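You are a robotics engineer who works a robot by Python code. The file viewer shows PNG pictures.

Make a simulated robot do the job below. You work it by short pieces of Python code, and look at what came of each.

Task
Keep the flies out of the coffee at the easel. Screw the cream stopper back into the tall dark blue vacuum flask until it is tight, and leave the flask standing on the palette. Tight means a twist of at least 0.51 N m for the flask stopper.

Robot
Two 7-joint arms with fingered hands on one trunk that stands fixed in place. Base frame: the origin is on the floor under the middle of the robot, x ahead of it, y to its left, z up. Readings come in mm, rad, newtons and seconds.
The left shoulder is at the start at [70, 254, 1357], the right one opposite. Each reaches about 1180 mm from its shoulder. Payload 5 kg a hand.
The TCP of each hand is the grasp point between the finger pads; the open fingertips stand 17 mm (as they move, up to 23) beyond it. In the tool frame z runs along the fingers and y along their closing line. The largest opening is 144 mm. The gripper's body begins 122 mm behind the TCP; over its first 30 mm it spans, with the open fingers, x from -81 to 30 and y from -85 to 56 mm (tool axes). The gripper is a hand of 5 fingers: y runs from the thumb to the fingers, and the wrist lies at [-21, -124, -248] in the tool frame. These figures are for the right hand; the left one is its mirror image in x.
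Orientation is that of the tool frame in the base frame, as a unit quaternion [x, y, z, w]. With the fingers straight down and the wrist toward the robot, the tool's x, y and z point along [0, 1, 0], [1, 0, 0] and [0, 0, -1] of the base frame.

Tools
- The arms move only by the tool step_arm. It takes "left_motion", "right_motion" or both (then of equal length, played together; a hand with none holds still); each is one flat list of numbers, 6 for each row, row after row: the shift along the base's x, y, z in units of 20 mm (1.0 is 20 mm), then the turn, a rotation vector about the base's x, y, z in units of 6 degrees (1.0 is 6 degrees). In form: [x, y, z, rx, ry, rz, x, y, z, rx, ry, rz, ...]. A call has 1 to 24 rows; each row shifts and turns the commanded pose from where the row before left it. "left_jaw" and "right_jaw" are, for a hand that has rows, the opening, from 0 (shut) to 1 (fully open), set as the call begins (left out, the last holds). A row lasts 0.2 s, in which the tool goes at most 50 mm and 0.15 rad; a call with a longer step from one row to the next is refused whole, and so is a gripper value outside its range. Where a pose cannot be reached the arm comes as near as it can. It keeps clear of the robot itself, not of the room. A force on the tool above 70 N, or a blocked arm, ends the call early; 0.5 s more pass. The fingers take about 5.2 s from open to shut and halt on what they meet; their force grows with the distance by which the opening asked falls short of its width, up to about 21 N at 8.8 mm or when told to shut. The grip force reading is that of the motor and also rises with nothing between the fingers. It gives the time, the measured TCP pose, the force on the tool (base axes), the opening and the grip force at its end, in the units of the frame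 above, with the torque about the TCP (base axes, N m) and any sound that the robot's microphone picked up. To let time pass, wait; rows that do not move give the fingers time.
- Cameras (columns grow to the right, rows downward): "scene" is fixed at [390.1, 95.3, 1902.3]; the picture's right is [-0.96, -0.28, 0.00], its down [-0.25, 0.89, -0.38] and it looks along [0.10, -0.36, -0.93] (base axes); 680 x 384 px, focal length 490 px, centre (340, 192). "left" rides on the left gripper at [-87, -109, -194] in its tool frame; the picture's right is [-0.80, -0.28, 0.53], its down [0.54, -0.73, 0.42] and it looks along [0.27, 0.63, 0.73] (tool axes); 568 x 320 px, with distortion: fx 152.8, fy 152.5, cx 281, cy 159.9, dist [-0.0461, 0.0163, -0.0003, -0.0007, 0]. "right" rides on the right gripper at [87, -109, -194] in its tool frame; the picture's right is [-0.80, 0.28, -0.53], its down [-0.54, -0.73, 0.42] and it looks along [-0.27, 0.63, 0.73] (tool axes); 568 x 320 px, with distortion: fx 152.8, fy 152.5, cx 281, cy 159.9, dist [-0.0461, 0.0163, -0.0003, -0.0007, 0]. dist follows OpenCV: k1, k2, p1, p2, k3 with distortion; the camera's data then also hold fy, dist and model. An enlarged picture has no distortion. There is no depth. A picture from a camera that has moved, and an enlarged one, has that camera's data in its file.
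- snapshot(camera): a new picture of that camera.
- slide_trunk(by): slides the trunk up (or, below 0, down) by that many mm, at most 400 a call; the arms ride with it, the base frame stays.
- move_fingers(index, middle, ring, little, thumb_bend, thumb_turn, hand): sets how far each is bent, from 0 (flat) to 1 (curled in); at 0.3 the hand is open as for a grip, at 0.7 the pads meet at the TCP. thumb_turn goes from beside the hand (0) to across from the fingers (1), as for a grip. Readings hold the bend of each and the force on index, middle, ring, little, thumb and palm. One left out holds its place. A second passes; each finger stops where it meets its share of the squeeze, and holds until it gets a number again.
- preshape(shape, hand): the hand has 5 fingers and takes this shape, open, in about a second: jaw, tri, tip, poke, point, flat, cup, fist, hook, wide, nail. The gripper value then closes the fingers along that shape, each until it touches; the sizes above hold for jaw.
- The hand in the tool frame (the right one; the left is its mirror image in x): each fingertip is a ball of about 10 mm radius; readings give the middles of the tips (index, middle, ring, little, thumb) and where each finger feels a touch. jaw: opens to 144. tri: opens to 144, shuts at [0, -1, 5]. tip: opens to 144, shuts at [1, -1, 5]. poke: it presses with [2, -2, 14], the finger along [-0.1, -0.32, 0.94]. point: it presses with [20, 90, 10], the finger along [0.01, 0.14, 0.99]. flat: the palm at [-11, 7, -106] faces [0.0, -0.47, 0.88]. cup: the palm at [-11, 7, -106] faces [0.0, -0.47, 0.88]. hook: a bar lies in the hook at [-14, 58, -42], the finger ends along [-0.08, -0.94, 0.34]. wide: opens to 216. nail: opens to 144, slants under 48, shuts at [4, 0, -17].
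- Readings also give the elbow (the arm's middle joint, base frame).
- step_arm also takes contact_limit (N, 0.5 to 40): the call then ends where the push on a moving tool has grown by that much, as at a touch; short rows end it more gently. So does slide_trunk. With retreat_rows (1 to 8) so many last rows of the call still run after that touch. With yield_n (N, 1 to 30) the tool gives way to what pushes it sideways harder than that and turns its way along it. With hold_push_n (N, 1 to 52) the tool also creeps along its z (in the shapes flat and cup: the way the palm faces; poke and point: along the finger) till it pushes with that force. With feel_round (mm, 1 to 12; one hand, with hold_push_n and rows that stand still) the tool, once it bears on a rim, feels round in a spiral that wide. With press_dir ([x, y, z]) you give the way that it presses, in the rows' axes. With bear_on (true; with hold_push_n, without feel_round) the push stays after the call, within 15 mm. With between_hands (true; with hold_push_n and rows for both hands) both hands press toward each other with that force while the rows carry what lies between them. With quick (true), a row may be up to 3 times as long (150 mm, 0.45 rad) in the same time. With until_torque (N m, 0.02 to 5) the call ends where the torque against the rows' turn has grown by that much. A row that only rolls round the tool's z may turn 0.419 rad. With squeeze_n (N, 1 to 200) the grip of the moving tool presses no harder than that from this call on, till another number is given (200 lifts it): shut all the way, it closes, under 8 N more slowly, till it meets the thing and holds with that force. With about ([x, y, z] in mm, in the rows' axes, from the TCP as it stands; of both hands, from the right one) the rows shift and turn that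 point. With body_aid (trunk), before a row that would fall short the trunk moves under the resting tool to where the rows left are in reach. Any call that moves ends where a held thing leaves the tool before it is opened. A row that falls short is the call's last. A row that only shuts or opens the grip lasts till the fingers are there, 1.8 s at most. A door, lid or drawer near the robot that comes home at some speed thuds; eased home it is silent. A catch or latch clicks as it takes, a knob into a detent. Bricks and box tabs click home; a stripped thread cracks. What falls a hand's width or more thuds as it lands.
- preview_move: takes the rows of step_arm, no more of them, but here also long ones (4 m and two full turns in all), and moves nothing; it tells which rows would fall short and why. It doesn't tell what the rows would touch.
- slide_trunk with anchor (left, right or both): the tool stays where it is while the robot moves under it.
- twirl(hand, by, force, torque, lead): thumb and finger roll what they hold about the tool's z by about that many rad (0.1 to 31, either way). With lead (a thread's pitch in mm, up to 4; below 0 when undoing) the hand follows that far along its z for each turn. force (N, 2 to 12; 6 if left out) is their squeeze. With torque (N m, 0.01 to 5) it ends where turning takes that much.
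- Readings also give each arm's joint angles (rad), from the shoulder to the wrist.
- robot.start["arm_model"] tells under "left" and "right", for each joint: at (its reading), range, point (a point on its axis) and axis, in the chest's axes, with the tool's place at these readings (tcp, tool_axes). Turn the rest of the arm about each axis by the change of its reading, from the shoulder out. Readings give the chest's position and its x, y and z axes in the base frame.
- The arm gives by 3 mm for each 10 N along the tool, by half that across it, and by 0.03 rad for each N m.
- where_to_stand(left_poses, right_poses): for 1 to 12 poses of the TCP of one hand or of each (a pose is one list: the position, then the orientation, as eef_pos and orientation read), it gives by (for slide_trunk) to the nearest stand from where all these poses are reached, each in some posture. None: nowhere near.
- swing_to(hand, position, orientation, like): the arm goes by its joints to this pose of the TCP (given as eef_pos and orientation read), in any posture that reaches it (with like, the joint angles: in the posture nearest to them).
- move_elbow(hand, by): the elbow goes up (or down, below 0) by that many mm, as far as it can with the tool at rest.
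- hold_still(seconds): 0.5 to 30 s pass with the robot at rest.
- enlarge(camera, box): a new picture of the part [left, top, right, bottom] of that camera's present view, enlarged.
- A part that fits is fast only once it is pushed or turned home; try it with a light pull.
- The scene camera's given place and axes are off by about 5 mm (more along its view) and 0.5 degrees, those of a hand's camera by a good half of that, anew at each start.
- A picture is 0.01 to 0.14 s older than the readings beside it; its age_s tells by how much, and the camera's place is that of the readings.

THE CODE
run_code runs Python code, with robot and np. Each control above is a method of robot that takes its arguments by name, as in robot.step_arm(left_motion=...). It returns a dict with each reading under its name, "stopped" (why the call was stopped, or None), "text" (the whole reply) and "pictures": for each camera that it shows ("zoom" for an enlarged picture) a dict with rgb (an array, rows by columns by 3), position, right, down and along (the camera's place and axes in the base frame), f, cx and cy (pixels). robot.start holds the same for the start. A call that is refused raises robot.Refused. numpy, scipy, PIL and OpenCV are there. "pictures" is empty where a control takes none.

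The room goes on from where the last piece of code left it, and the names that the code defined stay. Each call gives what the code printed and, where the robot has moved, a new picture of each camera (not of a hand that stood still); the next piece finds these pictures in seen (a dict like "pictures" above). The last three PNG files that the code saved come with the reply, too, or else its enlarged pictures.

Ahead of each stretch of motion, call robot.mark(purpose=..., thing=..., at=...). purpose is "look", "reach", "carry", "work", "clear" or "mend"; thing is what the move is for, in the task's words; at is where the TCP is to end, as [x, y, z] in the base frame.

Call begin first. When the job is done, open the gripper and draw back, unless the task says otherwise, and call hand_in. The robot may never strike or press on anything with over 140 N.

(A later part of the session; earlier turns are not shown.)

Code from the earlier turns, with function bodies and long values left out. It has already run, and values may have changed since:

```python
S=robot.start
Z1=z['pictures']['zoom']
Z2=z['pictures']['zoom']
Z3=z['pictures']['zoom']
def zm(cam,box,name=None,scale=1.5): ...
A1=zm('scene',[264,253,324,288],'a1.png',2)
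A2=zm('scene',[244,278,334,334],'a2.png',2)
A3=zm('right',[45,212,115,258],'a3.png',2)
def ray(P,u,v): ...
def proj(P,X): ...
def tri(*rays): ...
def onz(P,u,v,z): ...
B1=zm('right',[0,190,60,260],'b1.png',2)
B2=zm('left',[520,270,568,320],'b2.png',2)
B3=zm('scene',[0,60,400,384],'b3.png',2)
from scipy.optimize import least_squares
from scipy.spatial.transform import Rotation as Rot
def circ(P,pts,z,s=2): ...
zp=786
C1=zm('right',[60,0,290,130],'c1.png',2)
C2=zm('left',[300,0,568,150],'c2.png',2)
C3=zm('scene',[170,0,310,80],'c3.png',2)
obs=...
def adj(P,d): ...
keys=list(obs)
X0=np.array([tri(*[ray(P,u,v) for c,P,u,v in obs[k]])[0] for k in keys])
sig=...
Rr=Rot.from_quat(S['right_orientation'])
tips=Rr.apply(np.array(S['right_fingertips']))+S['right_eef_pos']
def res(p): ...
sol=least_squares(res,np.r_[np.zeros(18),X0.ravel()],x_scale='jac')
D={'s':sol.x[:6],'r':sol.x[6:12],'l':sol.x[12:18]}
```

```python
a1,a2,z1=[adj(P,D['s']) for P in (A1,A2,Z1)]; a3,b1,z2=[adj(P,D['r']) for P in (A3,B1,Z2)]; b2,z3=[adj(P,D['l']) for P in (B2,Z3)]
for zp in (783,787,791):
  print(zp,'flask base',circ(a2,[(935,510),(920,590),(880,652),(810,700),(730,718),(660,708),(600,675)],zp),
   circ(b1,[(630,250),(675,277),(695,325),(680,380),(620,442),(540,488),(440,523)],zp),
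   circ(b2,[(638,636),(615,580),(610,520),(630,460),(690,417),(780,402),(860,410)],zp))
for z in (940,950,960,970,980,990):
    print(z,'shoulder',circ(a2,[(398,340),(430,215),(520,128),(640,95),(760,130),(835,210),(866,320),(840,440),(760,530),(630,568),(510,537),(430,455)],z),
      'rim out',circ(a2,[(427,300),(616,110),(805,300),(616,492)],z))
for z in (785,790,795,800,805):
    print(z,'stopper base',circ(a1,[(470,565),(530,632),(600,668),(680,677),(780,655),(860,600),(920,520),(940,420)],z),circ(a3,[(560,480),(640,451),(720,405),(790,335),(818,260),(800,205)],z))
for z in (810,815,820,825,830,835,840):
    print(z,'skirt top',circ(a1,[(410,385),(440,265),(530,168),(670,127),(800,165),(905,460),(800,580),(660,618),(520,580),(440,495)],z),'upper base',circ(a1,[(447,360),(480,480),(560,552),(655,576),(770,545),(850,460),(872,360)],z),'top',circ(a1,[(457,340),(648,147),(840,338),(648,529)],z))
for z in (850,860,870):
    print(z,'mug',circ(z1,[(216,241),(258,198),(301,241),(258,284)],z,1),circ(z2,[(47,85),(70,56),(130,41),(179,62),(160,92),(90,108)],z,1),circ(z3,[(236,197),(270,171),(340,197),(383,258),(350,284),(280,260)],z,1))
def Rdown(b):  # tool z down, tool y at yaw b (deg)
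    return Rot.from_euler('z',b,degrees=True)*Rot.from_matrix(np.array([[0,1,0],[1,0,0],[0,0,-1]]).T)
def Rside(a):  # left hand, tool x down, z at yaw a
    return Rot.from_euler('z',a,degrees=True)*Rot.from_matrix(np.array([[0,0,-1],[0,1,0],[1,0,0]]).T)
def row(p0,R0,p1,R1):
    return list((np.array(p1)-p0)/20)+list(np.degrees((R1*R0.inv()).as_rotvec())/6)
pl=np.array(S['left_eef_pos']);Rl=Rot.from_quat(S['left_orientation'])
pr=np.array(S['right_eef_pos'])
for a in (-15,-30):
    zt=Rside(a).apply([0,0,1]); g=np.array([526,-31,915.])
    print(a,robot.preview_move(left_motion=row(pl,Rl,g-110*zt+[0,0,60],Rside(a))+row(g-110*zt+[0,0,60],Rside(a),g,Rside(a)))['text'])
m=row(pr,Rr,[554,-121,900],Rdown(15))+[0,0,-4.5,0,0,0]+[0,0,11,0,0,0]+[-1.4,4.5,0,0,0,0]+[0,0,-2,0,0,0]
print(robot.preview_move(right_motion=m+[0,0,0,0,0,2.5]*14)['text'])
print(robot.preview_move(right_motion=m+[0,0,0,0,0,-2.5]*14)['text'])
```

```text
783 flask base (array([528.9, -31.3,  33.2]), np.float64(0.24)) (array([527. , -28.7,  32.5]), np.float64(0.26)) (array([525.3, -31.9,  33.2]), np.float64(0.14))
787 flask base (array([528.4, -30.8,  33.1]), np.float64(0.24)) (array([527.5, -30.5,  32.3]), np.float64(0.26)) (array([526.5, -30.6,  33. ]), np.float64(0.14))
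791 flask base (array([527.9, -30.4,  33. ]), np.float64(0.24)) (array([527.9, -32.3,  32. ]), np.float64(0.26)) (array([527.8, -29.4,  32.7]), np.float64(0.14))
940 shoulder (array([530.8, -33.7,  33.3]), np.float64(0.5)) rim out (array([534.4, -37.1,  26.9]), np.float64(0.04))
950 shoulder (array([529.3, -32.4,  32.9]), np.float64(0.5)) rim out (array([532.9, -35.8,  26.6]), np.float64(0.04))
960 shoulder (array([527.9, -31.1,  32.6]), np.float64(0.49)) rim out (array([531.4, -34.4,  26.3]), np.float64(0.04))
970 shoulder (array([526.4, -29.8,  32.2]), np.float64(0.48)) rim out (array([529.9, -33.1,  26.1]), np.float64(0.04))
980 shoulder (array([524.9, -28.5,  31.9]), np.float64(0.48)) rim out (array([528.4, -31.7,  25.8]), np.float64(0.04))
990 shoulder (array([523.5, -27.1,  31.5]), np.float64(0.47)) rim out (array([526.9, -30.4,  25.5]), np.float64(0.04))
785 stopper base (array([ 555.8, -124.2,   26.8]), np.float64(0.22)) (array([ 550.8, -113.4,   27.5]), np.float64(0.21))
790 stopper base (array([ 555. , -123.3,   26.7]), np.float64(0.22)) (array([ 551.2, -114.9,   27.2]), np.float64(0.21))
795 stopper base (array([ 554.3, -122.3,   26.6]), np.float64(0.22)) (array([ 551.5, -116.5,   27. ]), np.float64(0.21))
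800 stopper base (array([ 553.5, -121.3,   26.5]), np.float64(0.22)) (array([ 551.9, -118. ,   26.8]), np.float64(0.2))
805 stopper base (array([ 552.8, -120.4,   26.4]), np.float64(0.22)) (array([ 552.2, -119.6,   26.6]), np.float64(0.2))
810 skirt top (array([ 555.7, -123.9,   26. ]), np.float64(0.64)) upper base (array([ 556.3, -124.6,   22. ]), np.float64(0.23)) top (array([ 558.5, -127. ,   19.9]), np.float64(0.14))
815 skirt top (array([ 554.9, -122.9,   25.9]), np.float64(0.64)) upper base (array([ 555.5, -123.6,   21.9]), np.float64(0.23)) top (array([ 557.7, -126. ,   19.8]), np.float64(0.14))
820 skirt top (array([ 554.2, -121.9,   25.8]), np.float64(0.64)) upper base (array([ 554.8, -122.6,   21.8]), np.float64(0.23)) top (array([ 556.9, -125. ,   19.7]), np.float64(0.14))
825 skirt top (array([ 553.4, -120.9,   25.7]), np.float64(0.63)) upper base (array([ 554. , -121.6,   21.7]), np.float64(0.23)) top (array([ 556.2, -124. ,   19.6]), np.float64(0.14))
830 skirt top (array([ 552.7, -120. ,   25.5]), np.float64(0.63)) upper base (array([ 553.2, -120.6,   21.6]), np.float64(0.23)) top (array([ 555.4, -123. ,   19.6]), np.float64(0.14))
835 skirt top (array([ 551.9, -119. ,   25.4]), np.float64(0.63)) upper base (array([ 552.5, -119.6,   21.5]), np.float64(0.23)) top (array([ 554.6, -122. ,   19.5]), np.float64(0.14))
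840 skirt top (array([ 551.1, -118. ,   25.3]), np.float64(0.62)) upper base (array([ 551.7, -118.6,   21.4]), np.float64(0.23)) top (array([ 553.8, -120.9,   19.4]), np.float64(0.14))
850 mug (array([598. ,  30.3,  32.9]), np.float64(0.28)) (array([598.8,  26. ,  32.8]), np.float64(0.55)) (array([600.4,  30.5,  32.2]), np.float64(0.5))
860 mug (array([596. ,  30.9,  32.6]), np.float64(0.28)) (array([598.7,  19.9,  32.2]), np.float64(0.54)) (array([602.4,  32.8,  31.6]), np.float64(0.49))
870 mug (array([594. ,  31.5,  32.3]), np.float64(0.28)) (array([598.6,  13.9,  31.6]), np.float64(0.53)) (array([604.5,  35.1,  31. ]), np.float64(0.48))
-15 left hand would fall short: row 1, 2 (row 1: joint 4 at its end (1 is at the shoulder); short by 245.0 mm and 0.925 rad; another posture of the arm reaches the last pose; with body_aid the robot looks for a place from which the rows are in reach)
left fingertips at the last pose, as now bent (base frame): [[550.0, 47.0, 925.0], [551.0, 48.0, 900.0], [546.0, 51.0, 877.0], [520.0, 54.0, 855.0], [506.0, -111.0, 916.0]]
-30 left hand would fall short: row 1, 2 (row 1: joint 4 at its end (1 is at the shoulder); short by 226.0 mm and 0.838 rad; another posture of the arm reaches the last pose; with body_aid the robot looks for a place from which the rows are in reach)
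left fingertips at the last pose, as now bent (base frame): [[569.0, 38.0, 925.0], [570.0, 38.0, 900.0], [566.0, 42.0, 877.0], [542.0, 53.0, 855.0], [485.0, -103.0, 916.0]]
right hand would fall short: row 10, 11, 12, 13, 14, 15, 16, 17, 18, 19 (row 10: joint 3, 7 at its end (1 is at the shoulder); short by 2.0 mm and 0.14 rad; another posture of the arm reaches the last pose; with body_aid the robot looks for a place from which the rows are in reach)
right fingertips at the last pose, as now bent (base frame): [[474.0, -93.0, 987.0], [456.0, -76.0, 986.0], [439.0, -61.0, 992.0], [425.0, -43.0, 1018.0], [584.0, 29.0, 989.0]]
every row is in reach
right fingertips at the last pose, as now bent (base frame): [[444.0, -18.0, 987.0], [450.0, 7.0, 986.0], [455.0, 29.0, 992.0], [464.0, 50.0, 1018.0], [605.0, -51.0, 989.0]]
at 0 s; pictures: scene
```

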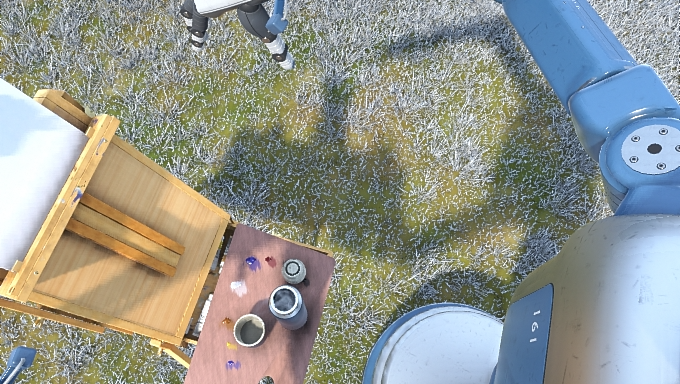

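```python
from scipy.interpolate import PchipInterpolator, CubicSpline
from scipy.spatial.transform import Slerp, RotationSpline
def path(ps,Rs,n,ts=None,ease=True):
    ps=np.array(ps,float)
    if ts is None:
        d=np.linalg.norm(np.diff(ps,axis=0),axis=1)+np.array([150*(Rs[i+1]*Rs[i].inv()).magnitude() for i in range(len(Rs)-1)])
        ts=np.r_[0,np.cumsum(d)]/d.sum()
    s=np.linspace(0,1,n+1)
    if ease: s=0.5*s+0.5*(3*s**2-2*s**3)
    s=np.clip(s,0,1); ts=np.array(ts,float); ts[-1]=1
    P=PchipInterpolator(ts,ps)(s); R=Slerp(ts,Rot.concatenate(Rs))(s)
    rows=[row(P[i],R[i],P[i+1],R[i+1]) for i in range(n)]
    A=np.array(rows); print('max step',(np.linalg.norm(A[:,:3],axis=1)*20).max().round(1),np.radians(np.linalg.norm(A[:,3:],axis=1)*6).max().round(3))
    return [float(x) for x in A.ravel()],P,R
F=np.array([527.5,-30.7]); ST=np.array([552.8,-120.2])
aL=-42; zt=Rside(aL).apply([0,0,1]); gL=np.r_[F,925.]
mL,PL,RL=path([pl,[640,230,1090],[500,110,985],gL-65*zt+[0,8,15]],[Rl,Slerp([0,1],Rot.concatenate([Rl,Rside(-55)]))(0.5),Rside(-52),Rside(aL-2)],22)
r=robot.preview_move(left_motion=mL+row(PL[-1],RL[-1],gL,Rside(aL))); print(r['text'],r.keys())
mR,PR,RR=path([pr,[590,-200,1020],[ST[0]+2,ST[1]-8,900]],[Rr,Rdown(10),Rdown(15)],22)
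print(robot.preview_move(left_motion=mL+row(PL[-1],RL[-1],gL,Rside(aL)),right_motion=mR+row(PR[-1],RR[-1],np.r_[ST,822],Rdown(15)))['text'])
for p,R in zip(PL,RL): print(p.round(0),'wrist',(p+R.apply([21,-124,-248])).round(0),'tipI',(p+R.apply([-9,82,5])).round(0),'thumb',(p+R.apply([0,-83,3])).round(0))
print(robot.preview_move(right_motion=m+[0,0,0,0,0,10]+[0,0,0,0,0,-4]*18)['text'])
```

```text
max step 29.0 0.112
left hand would fall short: row 23 (row 23: the arm would meet the robot's body; short by 60.0 mm and 0.035 rad; another posture of the arm reaches the last pose; with body_aid the robot looks for a place from which the rows are in reach)
left fingertips at the last pose, as now bent (base frame): [[584.0, 28.0, 935.0], [585.0, 28.0, 910.0], [581.0, 33.0, 887.0], [560.0, 48.0, 865.0], [473.0, -93.0, 926.0]] dict_keys(['stopped', 'text', 'left hand would fall short', 'left fingertips at the last pose, as now bent (base frame)', 'pictures'])
max step 24.2 0.015
left hand would fall short: row 23 (row 23: the arm would meet the robot's body; short by 60.0 mm and 0.035 rad; another posture of the arm reaches the last pose; with body_aid the robot looks for a place from which the rows are in reach)
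left fingertips at the last pose, as now bent (base frame): [[584.0, 28.0, 935.0], [585.0, 28.0, 910.0], [581.0, 33.0, 887.0], [560.0, 48.0, 865.0], [473.0, -93.0, 926.0]]
right fingertips at the last pose, as now bent (base frame): [[628.0, -89.0, 819.0], [635.0, -113.0, 818.0], [642.0, -135.0, 824.0], [645.0, -157.0, 850.0], [472.0, -140.0, 821.0]]
[ 819.  241. 1186.] wrist [ 695.  261. 1435.] tipI [ 901.  232. 1181.] thumb [ 736.  241. 1183.]
[ 807.  241. 1180.] wrist [ 679.  271. 1426.] tipI [ 889.  233. 1177.] thumb [ 724.  239. 1176.]
[ 792.  240. 1173.] wrist [ 659.  282. 1414.] tipI [ 874.  234. 1172.] thumb [ 709.  237. 1168.]
[ 775.  240. 1165.] wrist [ 636.  295. 1400.] tipI [ 857.  235. 1166.] thumb [ 692.  235. 1158.]
[ 756.  239. 1156.] wrist [ 610.  308. 1382.] tipI [ 839.  237. 1158.] thumb [ 674.  232. 1147.]
[ 736.  239. 1145.] wrist [ 583.  322. 1362.] tipI [ 818.  238. 1150.] thumb [ 654.  228. 1136.]
[ 715.  237. 1134.] wrist [ 553.  335. 1338.] tipI [ 797.  240. 1141.] thumb [ 634.  223. 1123.]
[ 694.  236. 1122.] wrist [ 523.  346. 1312.] tipI [ 775.  241. 1132.] thumb [ 613.  218. 1110.]
[ 672.  234. 1110.] wrist [ 492.  357. 1282.] tipI [ 753.  243. 1121.] thumb [ 593.  213. 1097.]
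[ 651.  231. 1097.] wrist [ 461.  365. 1250.] tipI [ 731.  244. 1109.] thumb [ 572.  207. 1084.]
[ 629.  228. 1083.] wrist [ 431.  369. 1217.] tipI [ 709.  245. 1097.] thumb [ 553.  199. 1071.]
[ 608.  221. 1070.] wrist [ 399.  366. 1182.] tipI [ 686.  242. 1084.] thumb [ 533.  188. 1058.]
[ 586.  209. 1057.] wrist [ 369.  357. 1147.] tipI [ 663.  235. 1071.] thumb [ 513.  172. 1045.]
[ 566.  194. 1043.] wrist [ 340.  341. 1111.] tipI [ 641.  224. 1058.] thumb [ 494.  153. 1033.]
[ 547.  176. 1030.] wrist [ 313.  321. 1076.] tipI [ 620.  211. 1044.] thumb [ 477.  132. 1022.]
[ 530.  158. 1017.] wrist [ 290.  297. 1042.] tipI [ 602.  196. 1030.] thumb [ 462.  110. 1011.]
[ 516.  138. 1004.] wrist [ 271.  270. 1010.] tipI [ 586.  180. 1015.] thumb [ 449.   88. 1000.]
[505. 119. 991.] wrist [256. 243. 979.] tipI [ 573.  164. 1001.] thumb [440.  67. 990.]
[496. 101. 979.] wrist [244. 215. 958.] tipI [563. 149. 988.] thumb [434.  46. 979.]
[490.  80. 968.] wrist [233. 185. 947.] tipI [555. 130. 977.] thumb [429.  23. 968.]
[485.  58. 957.] wrist [225. 154. 936.] tipI [548. 110. 966.] thumb [426.  -1. 957.]
[482.  38. 948.] wrist [219. 127. 927.] tipI [543.  92. 957.] thumb [425. -23. 948.]
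[479.  21. 940.] wrist [215. 104. 919.] tipI [540.  76. 949.] thumb [424. -41. 940.]
right hand would fall short: row 23, 24 (row 23: joint 5, 7 at its end (1 is at the shoulder); short by 1.0 mm and 0.209 rad; another posture of the arm reaches the last pose; with body_aid the robot looks for a place from which the rows are in reach)
right fingertips at the last pose, as now bent (base frame): [[605.0, -17.0, 987.0], [608.0, -42.0, 986.0], [610.0, -64.0, 992.0], [608.0, -87.0, 1018.0], [442.0, -34.0, 989.0]]
at 0 s; pictures: scene
```

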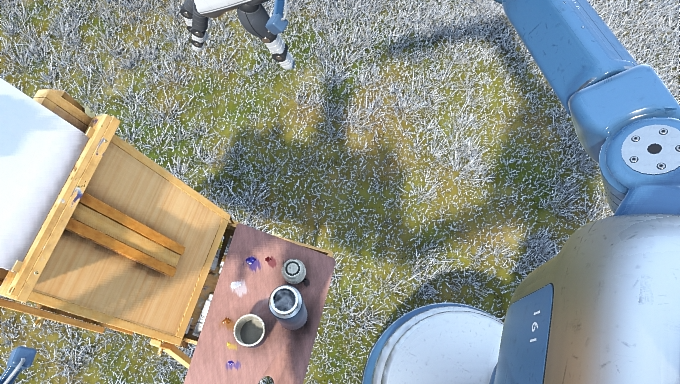

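```python
AM=S['arm_model']
def fk(side,q,st=S):
    M=AM[side]; R=Rot.identity(); t=np.zeros(3); pts=[]
    for i in range(7):
        p=np.array(M['point'][i]); ax=np.array(M['axis'][i]); ax=ax/np.linalg.norm(ax)
        pts.append(R.apply(p)+t)
        Ri=Rot.from_rotvec(ax*(q[i]-M['at'][i])); ti=p-Ri.apply(p)
        t=R.apply(ti)+t; R=R*Ri
    C=Rot.from_matrix(np.array(st['chest axes']).T); c=np.array(st['chest position'])
    return C.apply(R.apply(M['tcp'])+t)+c, C*R*Rot.from_matrix(np.array(M['tool_axes']).T), C.apply(np.array(pts))+c
def ik(side,q,p,R,st=S):
    q=np.array(q,float); rg=np.array(AM[side]['range'])
    for it in range(12):
        p0,R0,_=fk(side,q,st); e=np.r_[(p-p0)/1000,0.3*(R*R0.inv()).as_rotvec()]
        if np.linalg.norm(e)<2e-4: break
        J=np.zeros((6,7))
        for j in range(7):
            q2=q.copy();q2[j]+=1e-4;p1,R1,_=fk(side,q2,st);J[:,j]=np.r_[(p1-p0)/1000,0.3*(R1*R0.inv()).as_rotvec()]/1e-4
        q=np.clip(q+J.T@np.linalg.solve(J@J.T+1e-4*np.eye(6),e),rg[:,0],rg[:,1])
    return q,np.linalg.norm(e)
q=S['left_joint angles']
for p,R in list(zip(PL,RL))+[(gL,Rside(aL))]:
    q,e=ik('left',q,p,R); print(q.round(2),round(e,4),fk('left',q)[2][3].round(0))
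for aL in (-48,-55,-62):
    zt=Rside(aL).apply([0,0,1])
    mL,PL,RL=path([pl,[660,230,1090],[530,120,985],gL-65*zt+[0,4,15]],[Rl,Slerp([0,1],Rot.concatenate([Rl,Rside(aL-8)]))(0.55),Rside(aL-8),Rside(aL-2)],22)
    r=robot.preview_move(left_motion=mL+row(PL[-1],RL[-1],gL,Rside(aL))); print(aL,r['text'])
```

```text
[ 0.89  0.28 -0.25  1.75  0.34 -1.92  0.3 ] 0.0001 [ 444.  374. 1100.]
[ 0.85  0.28 -0.21  1.81  0.36 -1.92  0.33] 0.0 [ 432.  375. 1085.]
[ 0.8   0.27 -0.17  1.87  0.37 -1.91  0.36] 0.0 [ 418.  375. 1066.]
[ 0.74  0.27 -0.12  1.94  0.39 -1.9   0.4 ] 0.0 [ 399.  374. 1045.]
[ 0.67  0.26 -0.06  2.01  0.41 -1.88  0.43] 0.0 [ 377.  370. 1022.]
[ 0.59  0.24  0.    2.08  0.43 -1.85  0.47] 0.0 [351. 364. 998.]
[ 0.5   0.21  0.07  2.15  0.46 -1.81  0.5 ] 0.0 [320. 354. 973.]
[ 0.41  0.17  0.13  2.22  0.49 -1.76  0.52] 0.0 [285. 340. 949.]
[ 0.32  0.13  0.2   2.28  0.52 -1.7   0.54] 0.0 [246. 321. 927.]
[ 0.22  0.07  0.26  2.33  0.56 -1.62  0.55] 0.0 [203. 298. 909.]
[ 0.12  0.01  0.32  2.37  0.61 -1.53  0.54] 0.0 [157. 269. 896.]
[ 0.01 -0.07  0.36  2.41  0.66 -1.43  0.53] 0.0 [108. 235. 889.]
[-0.1  -0.16  0.39  2.43  0.71 -1.32  0.5 ] 0.0 [ 58. 195. 891.]
[-0.2  -0.25  0.39  2.44  0.78 -1.21  0.45] 0.0 [  9. 153. 902.]
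[-0.31 -0.33  0.38  2.44  0.86 -1.09  0.38] 0.0001 [-35. 114. 921.]
[-0.41 -0.4   0.34  2.42  0.96 -0.98  0.29] 0.0002 [-74.  82. 944.]
[-0.52 -0.4   0.27  2.38  1.08 -0.82  0.22] 0.0003 [-116.   80.  962.]
[-0.6  -0.4   0.19  2.33  1.22 -0.69  0.12] 0.0002 [-145.   78.  979.]
[-0.65 -0.4   0.12  2.29  1.33 -0.59  0.  ] 0.0001 [-165.   75.  992.]
[-0.7  -0.4   0.04  2.26  1.4  -0.49 -0.12] 0.0002 [-182.   73. 1004.]
[-0.74 -0.4  -0.03  2.23  1.5  -0.41 -0.27] 0.0001 [-193.   71. 1014.]
[-0.76 -0.4  -0.09  2.2   1.63 -0.34 -0.44] 0.0003 [-200.   69. 1021.]
[-0.77 -0.4  -0.13  2.17  1.79 -0.3  -0.63] 0.0017 [-205.   67. 1025.]
[-0.66 -0.4  -0.2   2.03  2.02 -0.21 -0.94] 0.0213 [-167.   65.  998.]
max step 28.5 0.119
-48 left hand would fall short: row 23 (row 23: the arm would meet the robot's body; short by 31.0 mm and 0.017 rad; another posture of the arm reaches the last pose; with body_aid the robot looks for a place from which the rows are in reach)
left fingertips at the last pose, as now bent (base frame): [[589.0, 22.0, 935.0], [591.0, 21.0, 910.0], [587.0, 27.0, 887.0], [568.0, 44.0, 865.0], [466.0, -87.0, 926.0]]
max step 28.3 0.116
-55 every row is in reach
left fingertips at the last pose, as now bent (base frame): [[595.0, 13.0, 935.0], [596.0, 13.0, 910.0], [594.0, 18.0, 887.0], [576.0, 38.0, 865.0], [459.0, -79.0, 926.0]]
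max step 28.1 0.114
-62 every row is in reach
left fingertips at the last pose, as now bent (base frame): [[599.0, 4.0, 935.0], [601.0, 4.0, 910.0], [599.0, 10.0, 887.0], [584.0, 31.0, 865.0], [454.0, -71.0, 926.0]]
at 0 s; pictures: scene
```

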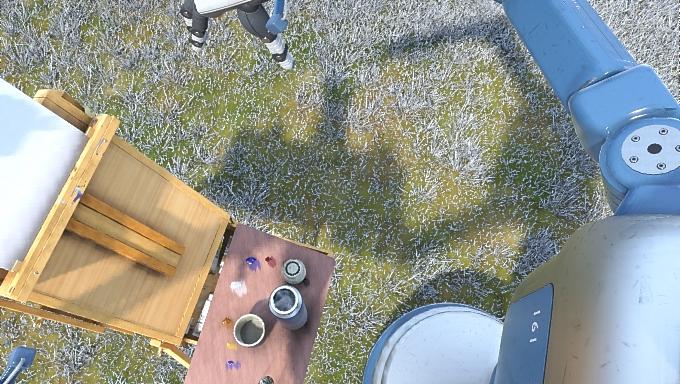

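```python
aL=-62; gL=np.r_[F,935.]; zt=Rside(aL).apply([0,0,1])
def Rmix(b,t): # blend from fingers-down at yaw b to side pose
    return Slerp([0,1],Rot.concatenate([Rdown(b),Rside(aL-8)]))(t)
for name,ps,Rs in [
 ('base',[pl,[660,230,1090],[530,120,985]],[Rl,Rmix(0,.55),Rside(aL-8)]),
 ('low first',[pl,[720,270,1040],[550,150,975]],[Rl,Rmix(0,.5),Rside(aL-8)]),
 ('rot first',[pl,[700,240,1130],[530,130,1020]],[Rl,Rmix(0,.75),Rside(aL-8)]),
 ('yaw first',[pl,[680,230,1110],[530,120,995]],[Rl,Rmix(-70,.35),Rside(aL-12)]),
 ('pitch first',[pl,[720,280,1110],[560,170,1010]],[Rl,Slerp([0,1],Rot.concatenate([Rl,Rside(-30)]))(.6),Rside(aL+5)]),
 ]:
    mL,PL,RL=path(ps+[gL-65*zt+[0,4,15]],Rs+[Rside(aL-2)],19)
    q=S['left_joint angles']
    for p,R in list(zip(PL,RL))+[(gL,Rside(aL))]: q,e=ik('left',q,p,R)
    r=robot.preview_move(left_motion=mL+row(PL[-1],RL[-1],gL,Rside(aL))+[0,0,0,0,0,1.5]*4); print(name,q.round(2),fk('left',q)[2][3].round(0),r['text'].split('\n')[0][:150])
```

```text
max step 32.4 0.132
base [-0.55 -0.4  -0.03  2.09  1.29 -0.61 -0.1 ] [-124.   70.  971.] every row is in reach
max step 36.4 0.13
low first [-0.55 -0.4  -0.03  2.09  1.29 -0.61 -0.1 ] [-124.   70.  971.] left hand would fall short: row 22, 23, 24 (row 22: the arm would meet the robot's body; short by 1.0 mm and 0.192 rad; another posture of the arm rea
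max step 43.2 0.184
rot first [-0.55 -0.4  -0.03  2.09  1.29 -0.61 -0.1 ] [-124.   70.  971.] every row is in reach
max step 30.4 0.178
yaw first [-0.55 -0.4  -0.03  2.09  1.29 -0.61 -0.1 ] [-124.   70.  971.] left hand would fall short: row 22, 23, 24 (row 22: the arm would meet the robot's body; short by 0.0 mm and 0.192 rad; another posture of the arm rea
max step 39.5 0.182
pitch first [-0.55 -0.4  -0.03  2.09  1.29 -0.61 -0.1 ] [-124.   70.  971.] every row is in reach
at 0 s; pictures: scene
```

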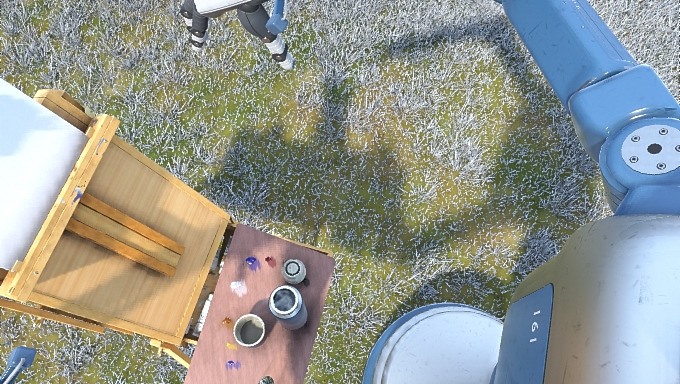

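```python
def show(r,sides=('left','right')):
    print('t',r['time'],'stopped',r['stopped'])
    for s in sides:
        R=Rot.from_quat(r[s+'_orientation']); y=R.apply([0,1,0]); z=R.apply([0,0,1])
        print(s,r[s+'_eef_pos'],'yawY %.1f'%np.degrees(np.arctan2(y[1],y[0])),'z',z.round(3),'F',r[s+'_force'],'M',r[s+'_moment'],'w',r[s+'_gripper_width'],'gf',r[s+'_gripper_force'])
        print('  ff',r[s+'_finger forces'],'tips',r[s+'_fingertips'],'\n  q',r[s+'_joint angles'],'elbow',r[s+'_elbow'])
    for k in r:
        if k not in S and k!='pictures': print(k,':',r[k])
def pose(r,s): return np.array(r[s+'_eef_pos']),Rot.from_quat(r[s+'_orientation'])
robot.mark(purpose='reach',thing='cream stopper (right hand) and vacuum flask (left hand)',at=[552.8,-120.2,822])
r=robot.preshape(shape='tri',hand='right'); r=robot.preshape(shape='tri',hand='left'); show(r)
```

```text
t 1.8 stopped None
left [818.6, 241.2, 1186.5] yawY 0.0 z [ 0.     0.003 -1.   ] F [0.3, 0.4, -0.5] M [0.02, 0.0, 0.02] w 143.3 gf 0.1
  ff [0.1, 0.1, 0.0, 0.1, 0.1, 0.0] tips [[-13.0, 81.2, 5.3], [13.5, 82.6, 6.8], [37.6, -10.5, -75.5], [52.3, -12.7, -80.2], [0.5, -82.3, 2.6]] 
  q [0.888, 0.283, -0.239, 1.78, 0.347, -1.936, 0.304] elbow [442.9, 379.6, 1099.1]
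right [701.4, -391.1, 1203.3] yawY 0.0 z [-0.001  0.001 -1.   ] F [0.2, -1.2, 0.6] M [-0.02, -0.01, 0.03] w 143.1 gf 0.0
  ff [0.0, 0.0, 0.1, 0.0, 0.0, 0.0] tips [[12.4, 81.5, 4.5], [-13.1, 81.9, 5.3], [-36.6, -11.2, -78.5], [-51.3, -12.2, -86.7], [-0.2, -82.8, 2.8]] 
  q [1.018, 1.115, -0.654, 2.035, -2.056, 1.555, -2.443] elbow [276.4, -664.9, 1265.8]
at 2 s; pictures: scene
```

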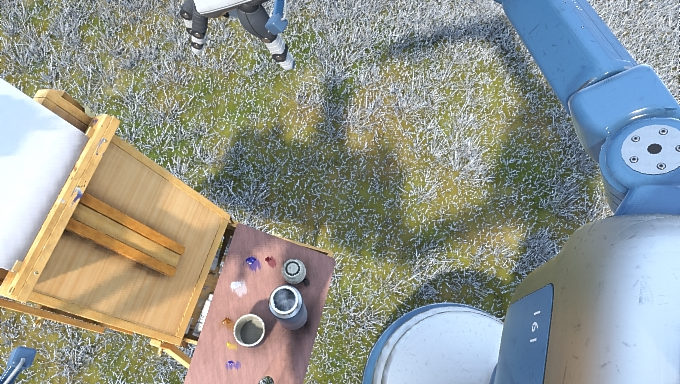

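```python
mL,PL,RL=path([pl,[660,230,1090],[530,120,985],gL-65*zt+[0,4,15]],[Rl,Rmix(0,.55),Rside(aL-8),Rside(aL-2)],20)
mR,PR,RR=path([pr,[590,-200,1020],[ST[0]+2,ST[1]-7,895]],[Rr,Rdown(10),Rdown(15)],20)
print(robot.preview_move(left_motion=mL,right_motion=mR)['text'])
r=robot.step_arm(left_motion=mL,right_motion=mR,left_jaw=0.72,right_jaw=0.58); show(r)
cmd={'left':(PL[-1],RL[-1]),'right':(PR[-1],RR[-1])}
```

```text
max step 30.9 0.124
max step 26.9 0.017
every row is in reach
left fingertips at the last pose, as now bent (base frame): [[570.0, 63.0, 964.0], [572.0, 63.0, 938.0], [453.0, 95.0, 914.0], [448.0, 99.0, 899.0], [422.0, -7.0, 951.0]]
right fingertips at the last pose, as now bent (base frame): [[629.0, -93.0, 892.0], [636.0, -117.0, 891.0], [552.0, -164.0, 976.0], [556.0, -180.0, 984.0], [474.0, -148.0, 894.0]]
t 7.5 stopped None
left [497.0, 28.4, 950.5] yawY 25.9 z [ 0.437 -0.9    0.001] F [0.1, -0.1, -0.1] M [0.01, 0.03, -0.02] w 101.4 gf 0.1
  ff [0.0, 0.1, 0.0, 0.0, 0.1, 0.0] tips [[-12.6, 62.2, 4.7], [13.7, 61.8, 5.0], [34.7, -9.6, -78.4], [51.2, -11.2, -87.1], [-0.2, -63.0, 4.3]] 
  q [-0.532, 0.218, -0.276, 2.187, 1.281, -0.129, 0.332] elbow [-130.9, 346.5, 944.0]
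right [552.6, -126.9, 897.0] yawY 14.8 z [-0.002  0.007 -1.   ] F [-0.7, 0.7, -0.1] M [-0.04, 0.01, 0.05] w 83.6 gf 0.1
  ff [0.1, 0.1, 0.1, 0.1, 0.1, 0.0] tips [[12.7, 52.0, 6.2], [-12.9, 51.9, 6.7], [-35.8, -10.6, -79.1], [-51.0, -11.8, -88.6], [0.2, -53.4, 4.6]] 
  q [0.604, 0.831, -1.066, 2.314, -2.747, 1.393, -2.143] elbow [274.9, -578.9, 1089.8]
left joints allow a turn about the tool's z of : [0.0, 0.0]
right joints allow a turn about the tool's z of : [0.873, -0.698]
at 8 s; pictures: scene, right, left
```

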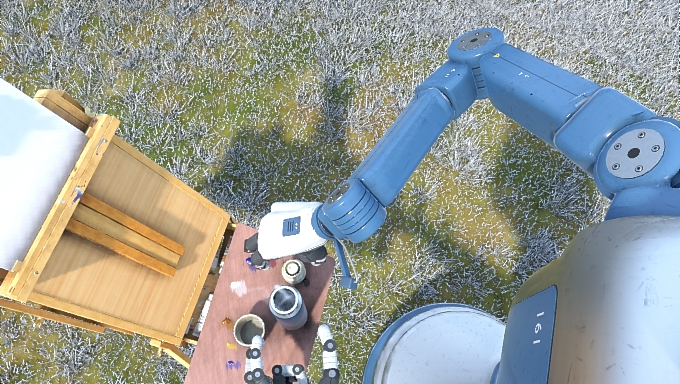

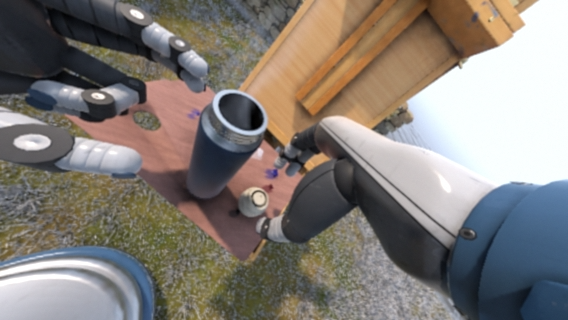

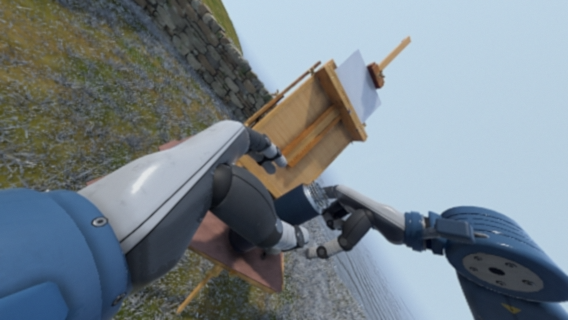

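```python
r1=r
E1=zm('right',[226,178,282,226],'e1.png',2)
E2=zm('right',[190,82,280,162],'e2.png',2)
E3=zm('left',[265,170,345,235],'e3.png',2)
E4=zm('left',[215,215,300,290])
```

```text
6.52 times; it has an f, cx and cy of its own {'position': array([ 425.5,  -71. , 1092.4]), 'right': array([ 0.4774, -0.7012,  0.5296]), 'down': array([-0.5649, -0.7066, -0.4262]), 'along': array([ 0.673 , -0.0957, -0.7334]), 'f': 996.9, 'cx': 462.2, 'cy': -118.7, 'age_s': 0.039}
3.89 times; it has an f, cx and cy of its own {'position': array([ 425.5,  -71. , 1092.4]), 'right': array([ 0.4774, -0.7012,  0.5296]), 'down': array([-0.5649, -0.7066, -0.4262]), 'along': array([ 0.673 , -0.0957, -0.7334]), 'f': 595.0, 'cx': 466.7, 'cy': 310.5, 'age_s': 0.039}
4.80 times; it has an f, cx and cy of its own {'position': array([ 313.7,  154.1, 1036.6]), 'right': array([-0.0232, -0.6042,  0.7965]), 'down': array([-0.4655, -0.6985, -0.5434]), 'along': array([ 0.8848, -0.3833, -0.265 ]), 'f': 733.5, 'cx': 166.2, 'cy': -48.8, 'age_s': 0.025}
4.05 times; it has an f, cx and cy of its own {'position': array([ 313.7,  154.1, 1036.6]), 'right': array([-0.0232, -0.6042,  0.7965]), 'down': array([-0.4655, -0.6985, -0.5434]), 'along': array([ 0.8848, -0.3833, -0.265 ]), 'f': 619.5, 'cx': 381.8, 'cy': -225.5, 'age_s': 0.025}
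at 8 s; pictures: e1.png, e2.png, e3.png
```

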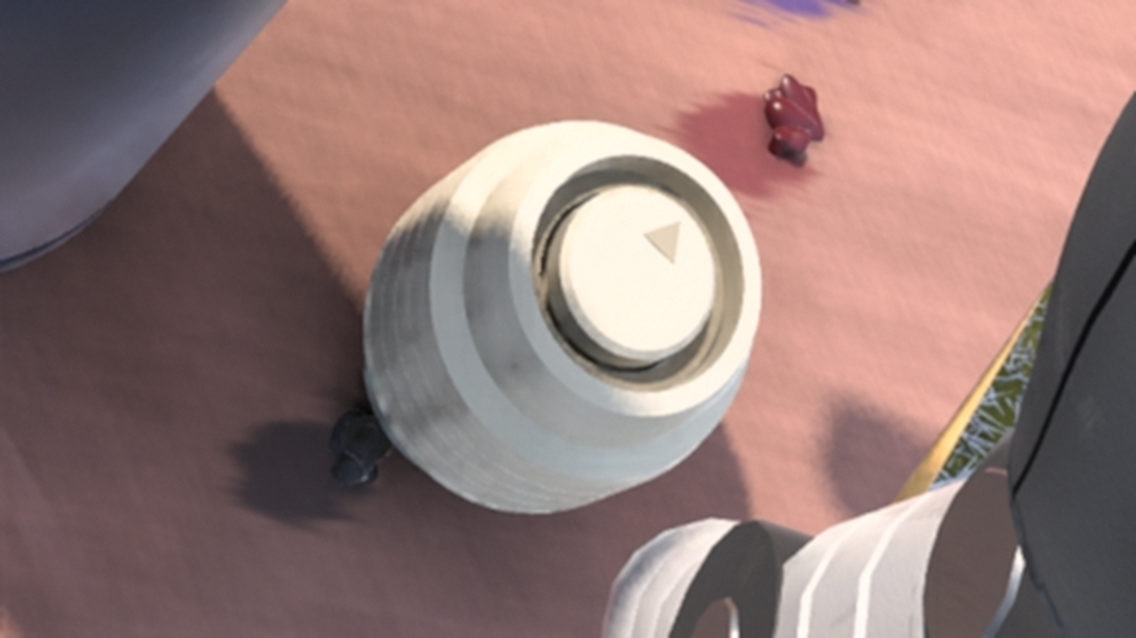

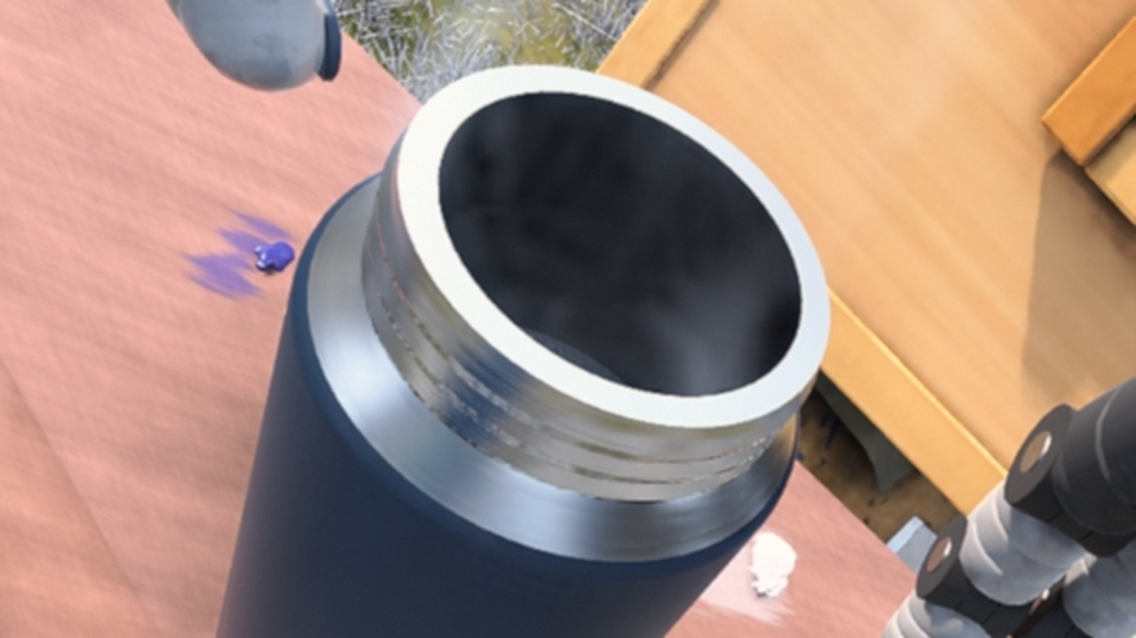

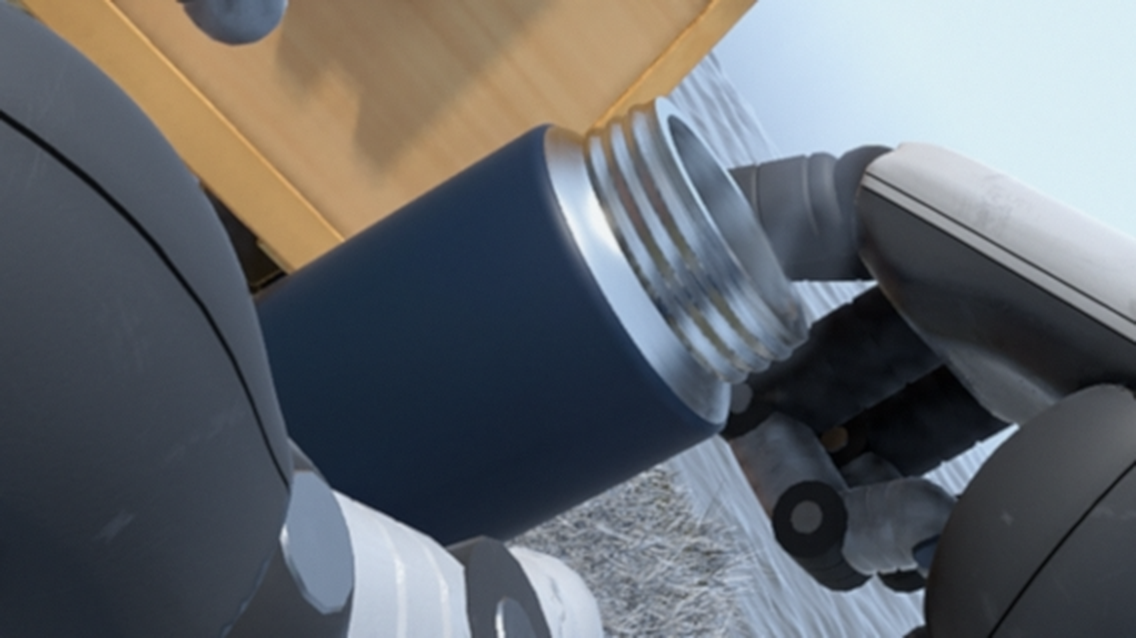

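```python
e1,e2=adj(E1,D['r']),adj(E2,D['r']); e3=adj(E3,D['l'])
print('tritip',tri(ray(a1,561/2,313/2),ray(a3,579/2,238/2),ray(e1,680/2,222/2)),tri(ray(a1,561/2,313/2),ray(e1,680/2,222/2)))
print('red',tri(ray(z1,308,51),ray(z2,347,139),ray(z3,480,105),ray(e1,793/2,120/2)))
print('sblue',tri(ray(z1,208,327),ray(z2,108,36),ray(z3,150,201),ray(e2,274/2,257/2)))
rin=[(440,185),(470,115),(550,92),(660,124),(750,192),(801,300),(770,372),(690,396),(590,372),(490,295)]
for z in (980,983,986,989,992):
    print(z,'rim in R',circ(e2,rin,z),'scene',circ(a2,[(457,300),(616,141),(775,300),(616,461)],z),'L mid',((onz(e3,660/2,97/2,z)+onz(e3,806/2,335/2,z))/2).round(1))
for z in (955,960,965):
    print(z,'shoulder',circ(e2,[(330,222),(307,290),(335,390),(420,490),(530,548),(640,562),(740,527),(792,460)],z))
for z in (800,804,808,812): print(z,'skirt bot',circ(e1,[(385,250),(364,320),(375,400),(420,468),(480,505),(550,512)],z))
for z in (820,824,828,832): print(z,'skirt top',circ(e1,[(450,205),(431,280),(445,360),(500,435),(570,474),(640,478)],z))
for z in (836,840,844): print(z,'top',circ(e1,[(510,260),(535,345),(600,403),(670,415),(735,372),(761,285),(740,205)],z))
```

```text
tritip (array([ 562.9, -120.8,  837.3]), [0.8, 0.7, 0.9]) (array([ 564.2, -122. ,  833.1]), [0.2, 0.2])
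red (array([ 622.4, -136.3,  785.6]), [1.7, 1.2, 1.0, 1.9])
sblue (array([625.7, 101.8, 784. ]), [1.4, 0.7, 1.2, 1.9])
980 rim in R (array([536.3, -25.2,  23.5]), np.float64(0.41)) scene (array([528.4, -31.6,  21.6]), np.float64(0.02)) L mid [591.4 -90.2 980. ]
983 rim in R (array([533.2, -26.4,  22.8]), np.float64(0.4)) scene (array([527.9, -31.2,  21.6]), np.float64(0.02)) L mid [576.9 -77.3 983. ]
986 rim in R (array([530.2, -27.7,  22.2]), np.float64(0.39)) scene (array([527.5, -30.8,  21.5]), np.float64(0.02)) L mid [562.4 -64.4 986. ]
989 rim in R (array([527.2, -28.9,  21.6]), np.float64(0.38)) scene (array([527. , -30.4,  21.4]), np.float64(0.02)) L mid [548.  -51.5 989. ]
992 rim in R (array([524.2, -30.2,  20.9]), np.float64(0.37)) scene (array([526.6, -30. ,  21.4]), np.float64(0.02)) L mid [533.5 -38.6 992. ]
955 shoulder (array([537.9, -24.6,  34.8]), np.float64(0.31))
960 shoulder (array([533.7, -26.3,  33.5]), np.float64(0.3))
965 shoulder (array([529.6, -28. ,  32.3]), np.float64(0.29))
800 skirt bot (array([ 551.3, -120.6,   25.9]), np.float64(0.06))
804 skirt bot (array([ 549.6, -119.9,   25.5]), np.float64(0.05))
808 skirt bot (array([ 547.9, -119.2,   25.2]), np.float64(0.05))
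812 skirt bot (array([ 546.1, -118.6,   24.8]), np.float64(0.05))
820 skirt top (array([ 555.6, -121.9,   26.7]), np.float64(0.19))
824 skirt top (array([ 553.7, -121.2,   26.3]), np.float64(0.19))
828 skirt top (array([ 551.7, -120.5,   25.9]), np.float64(0.19))
832 skirt top (array([ 549.8, -119.7,   25.6]), np.float64(0.19))
836 top (array([ 552.8, -121.3,   19.1]), np.float64(0.38))
840 top (array([ 550.8, -120.5,   18.8]), np.float64(0.38))
844 top (array([ 548.8, -119.7,   18.5]), np.float64(0.37))
at 8 s; pictures: none, as the robot has not moved
```

```python
F=np.array([526.9,-30.0]); ST=np.array([552.8,-121.0])
gL=np.r_[F,937.]-3*zt; gR=np.r_[ST,819.]
p0,R0=pose(r1,'left'); mL,PL,RL=path([p0,gL],[R0,Rside(aL)],8)
p0,R0=pose(r1,'right'); mR,PR,RR=path([p0,gR+[0,-1,35],gR],[R0,Rdown(15),Rdown(15)],8)
print(robot.preview_move(left_motion=mL,right_motion=mR)['text'])
robot.mark(purpose='reach',thing='cream stopper (right hand) and vacuum flask (left hand)',at=list(gR))
r=robot.step_arm(left_motion=mL,right_motion=mR,left_jaw=0.62,right_jaw=0.52); show(r); r2=r
G1=zm('scene',[230,225,360,350],'g1.png',2)
G2=zm('right',[225,135,335,245],'g2.png',2)
G3=zm('left',[235,130,345,255],'g3.png',2)
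```

```text
max step 9.9 0.006
max step 12.1 0.002
every row is in reach
left fingertips at the last pose, as now bent (base frame): [[581.0, 1.0, 949.0], [581.0, 1.0, 924.0], [478.0, 40.0, 902.0], [473.0, 48.0, 886.0], [470.0, -57.0, 938.0]]
right fingertips at the last pose, as now bent (base frame): [[601.0, -94.0, 813.0], [608.0, -119.0, 813.0], [553.0, -156.0, 898.0], [556.0, -172.0, 907.0], [503.0, -134.0, 815.0]]
t 10.3 stopped None
left [524.3, -24.0, 938.8] yawY 28.1 z [ 0.47  -0.882 -0.001] F [-0.2, -1.1, -0.1] M [0.02, 0.01, 0.01] w 88.9 gf 0.1
  ff [0.0, 0.0, 0.0, 0.1, 0.0, 0.0] tips [[-12.0, 54.6, 6.1], [13.0, 54.9, 5.4], [34.7, -9.6, -78.4], [52.1, -11.1, -87.5], [0.2, -55.9, 4.1]] 
  q [-0.492, 0.026, -0.297, 2.108, 1.127, -0.175, 0.332] elbow [-122.5, 257.0, 927.7]
right [555.4, -121.3, 818.9] yawY 15.3 z [-0.001 -0.002 -1.   ] F [0.2, 0.1, 0.0] M [0.04, 0.04, 0.0] w 74.2 gf 0.0
  ff [0.0, 0.1, 0.0, 0.0, 0.0, 0.1] tips [[12.1, 47.2, 5.8], [-12.7, 47.4, 4.7], [-34.6, -9.9, -78.0], [-51.6, -12.1, -87.5], [0.5, -48.6, 3.9]] 
  q [0.691, 0.84, -1.325, 2.194, -2.861, 1.232, -2.011] elbow [289.9, -581.4, 1102.4]
left joints allow a turn about the tool's z of : [0.0, 0.0]
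right joints allow a turn about the tool's z of : [0.0, -0.873]
3.07 times; it has an f, cx and cy of its own {'position': array([ 390.1,   95.3, 1902.3]), 'right': array([-0.9614, -0.275 ,  0.    ]), 'down': array([-0.2549,  0.8911, -0.3753]), 'along': array([ 0.1032, -0.3608, -0.9269]), 'f': 1503.8, 'cx': 478.2, 'cy': -101.4, 'age_s': 0.073}
2.85 times; it has an f, cx and cy of its own {'position': array([ 427.2,  -65.1, 1011.7]), 'right': array([ 0.4842, -0.693 ,  0.5341]), 'down': array([-0.5557, -0.715 , -0.4241]), 'along': array([ 0.6758, -0.0915, -0.7314]), 'f': 435.6, 'cx': 286.6, 'cy': 71.4, 'age_s': 0.026}
2.50 times; it has an f, cx and cy of its own {'position': array([ 338.2,   94. , 1025.5]), 'right': array([ 0.0056, -0.606 ,  0.7955]), 'down': array([-0.4414, -0.7152, -0.5418]), 'along': array([ 0.8973, -0.3481, -0.2715]), 'f': 381.8, 'cx': 260.5, 'cy': 75.4, 'age_s': 0.046}
at 10 s; pictures: scene, right, left, g1.png, g2.png, g3.png
```

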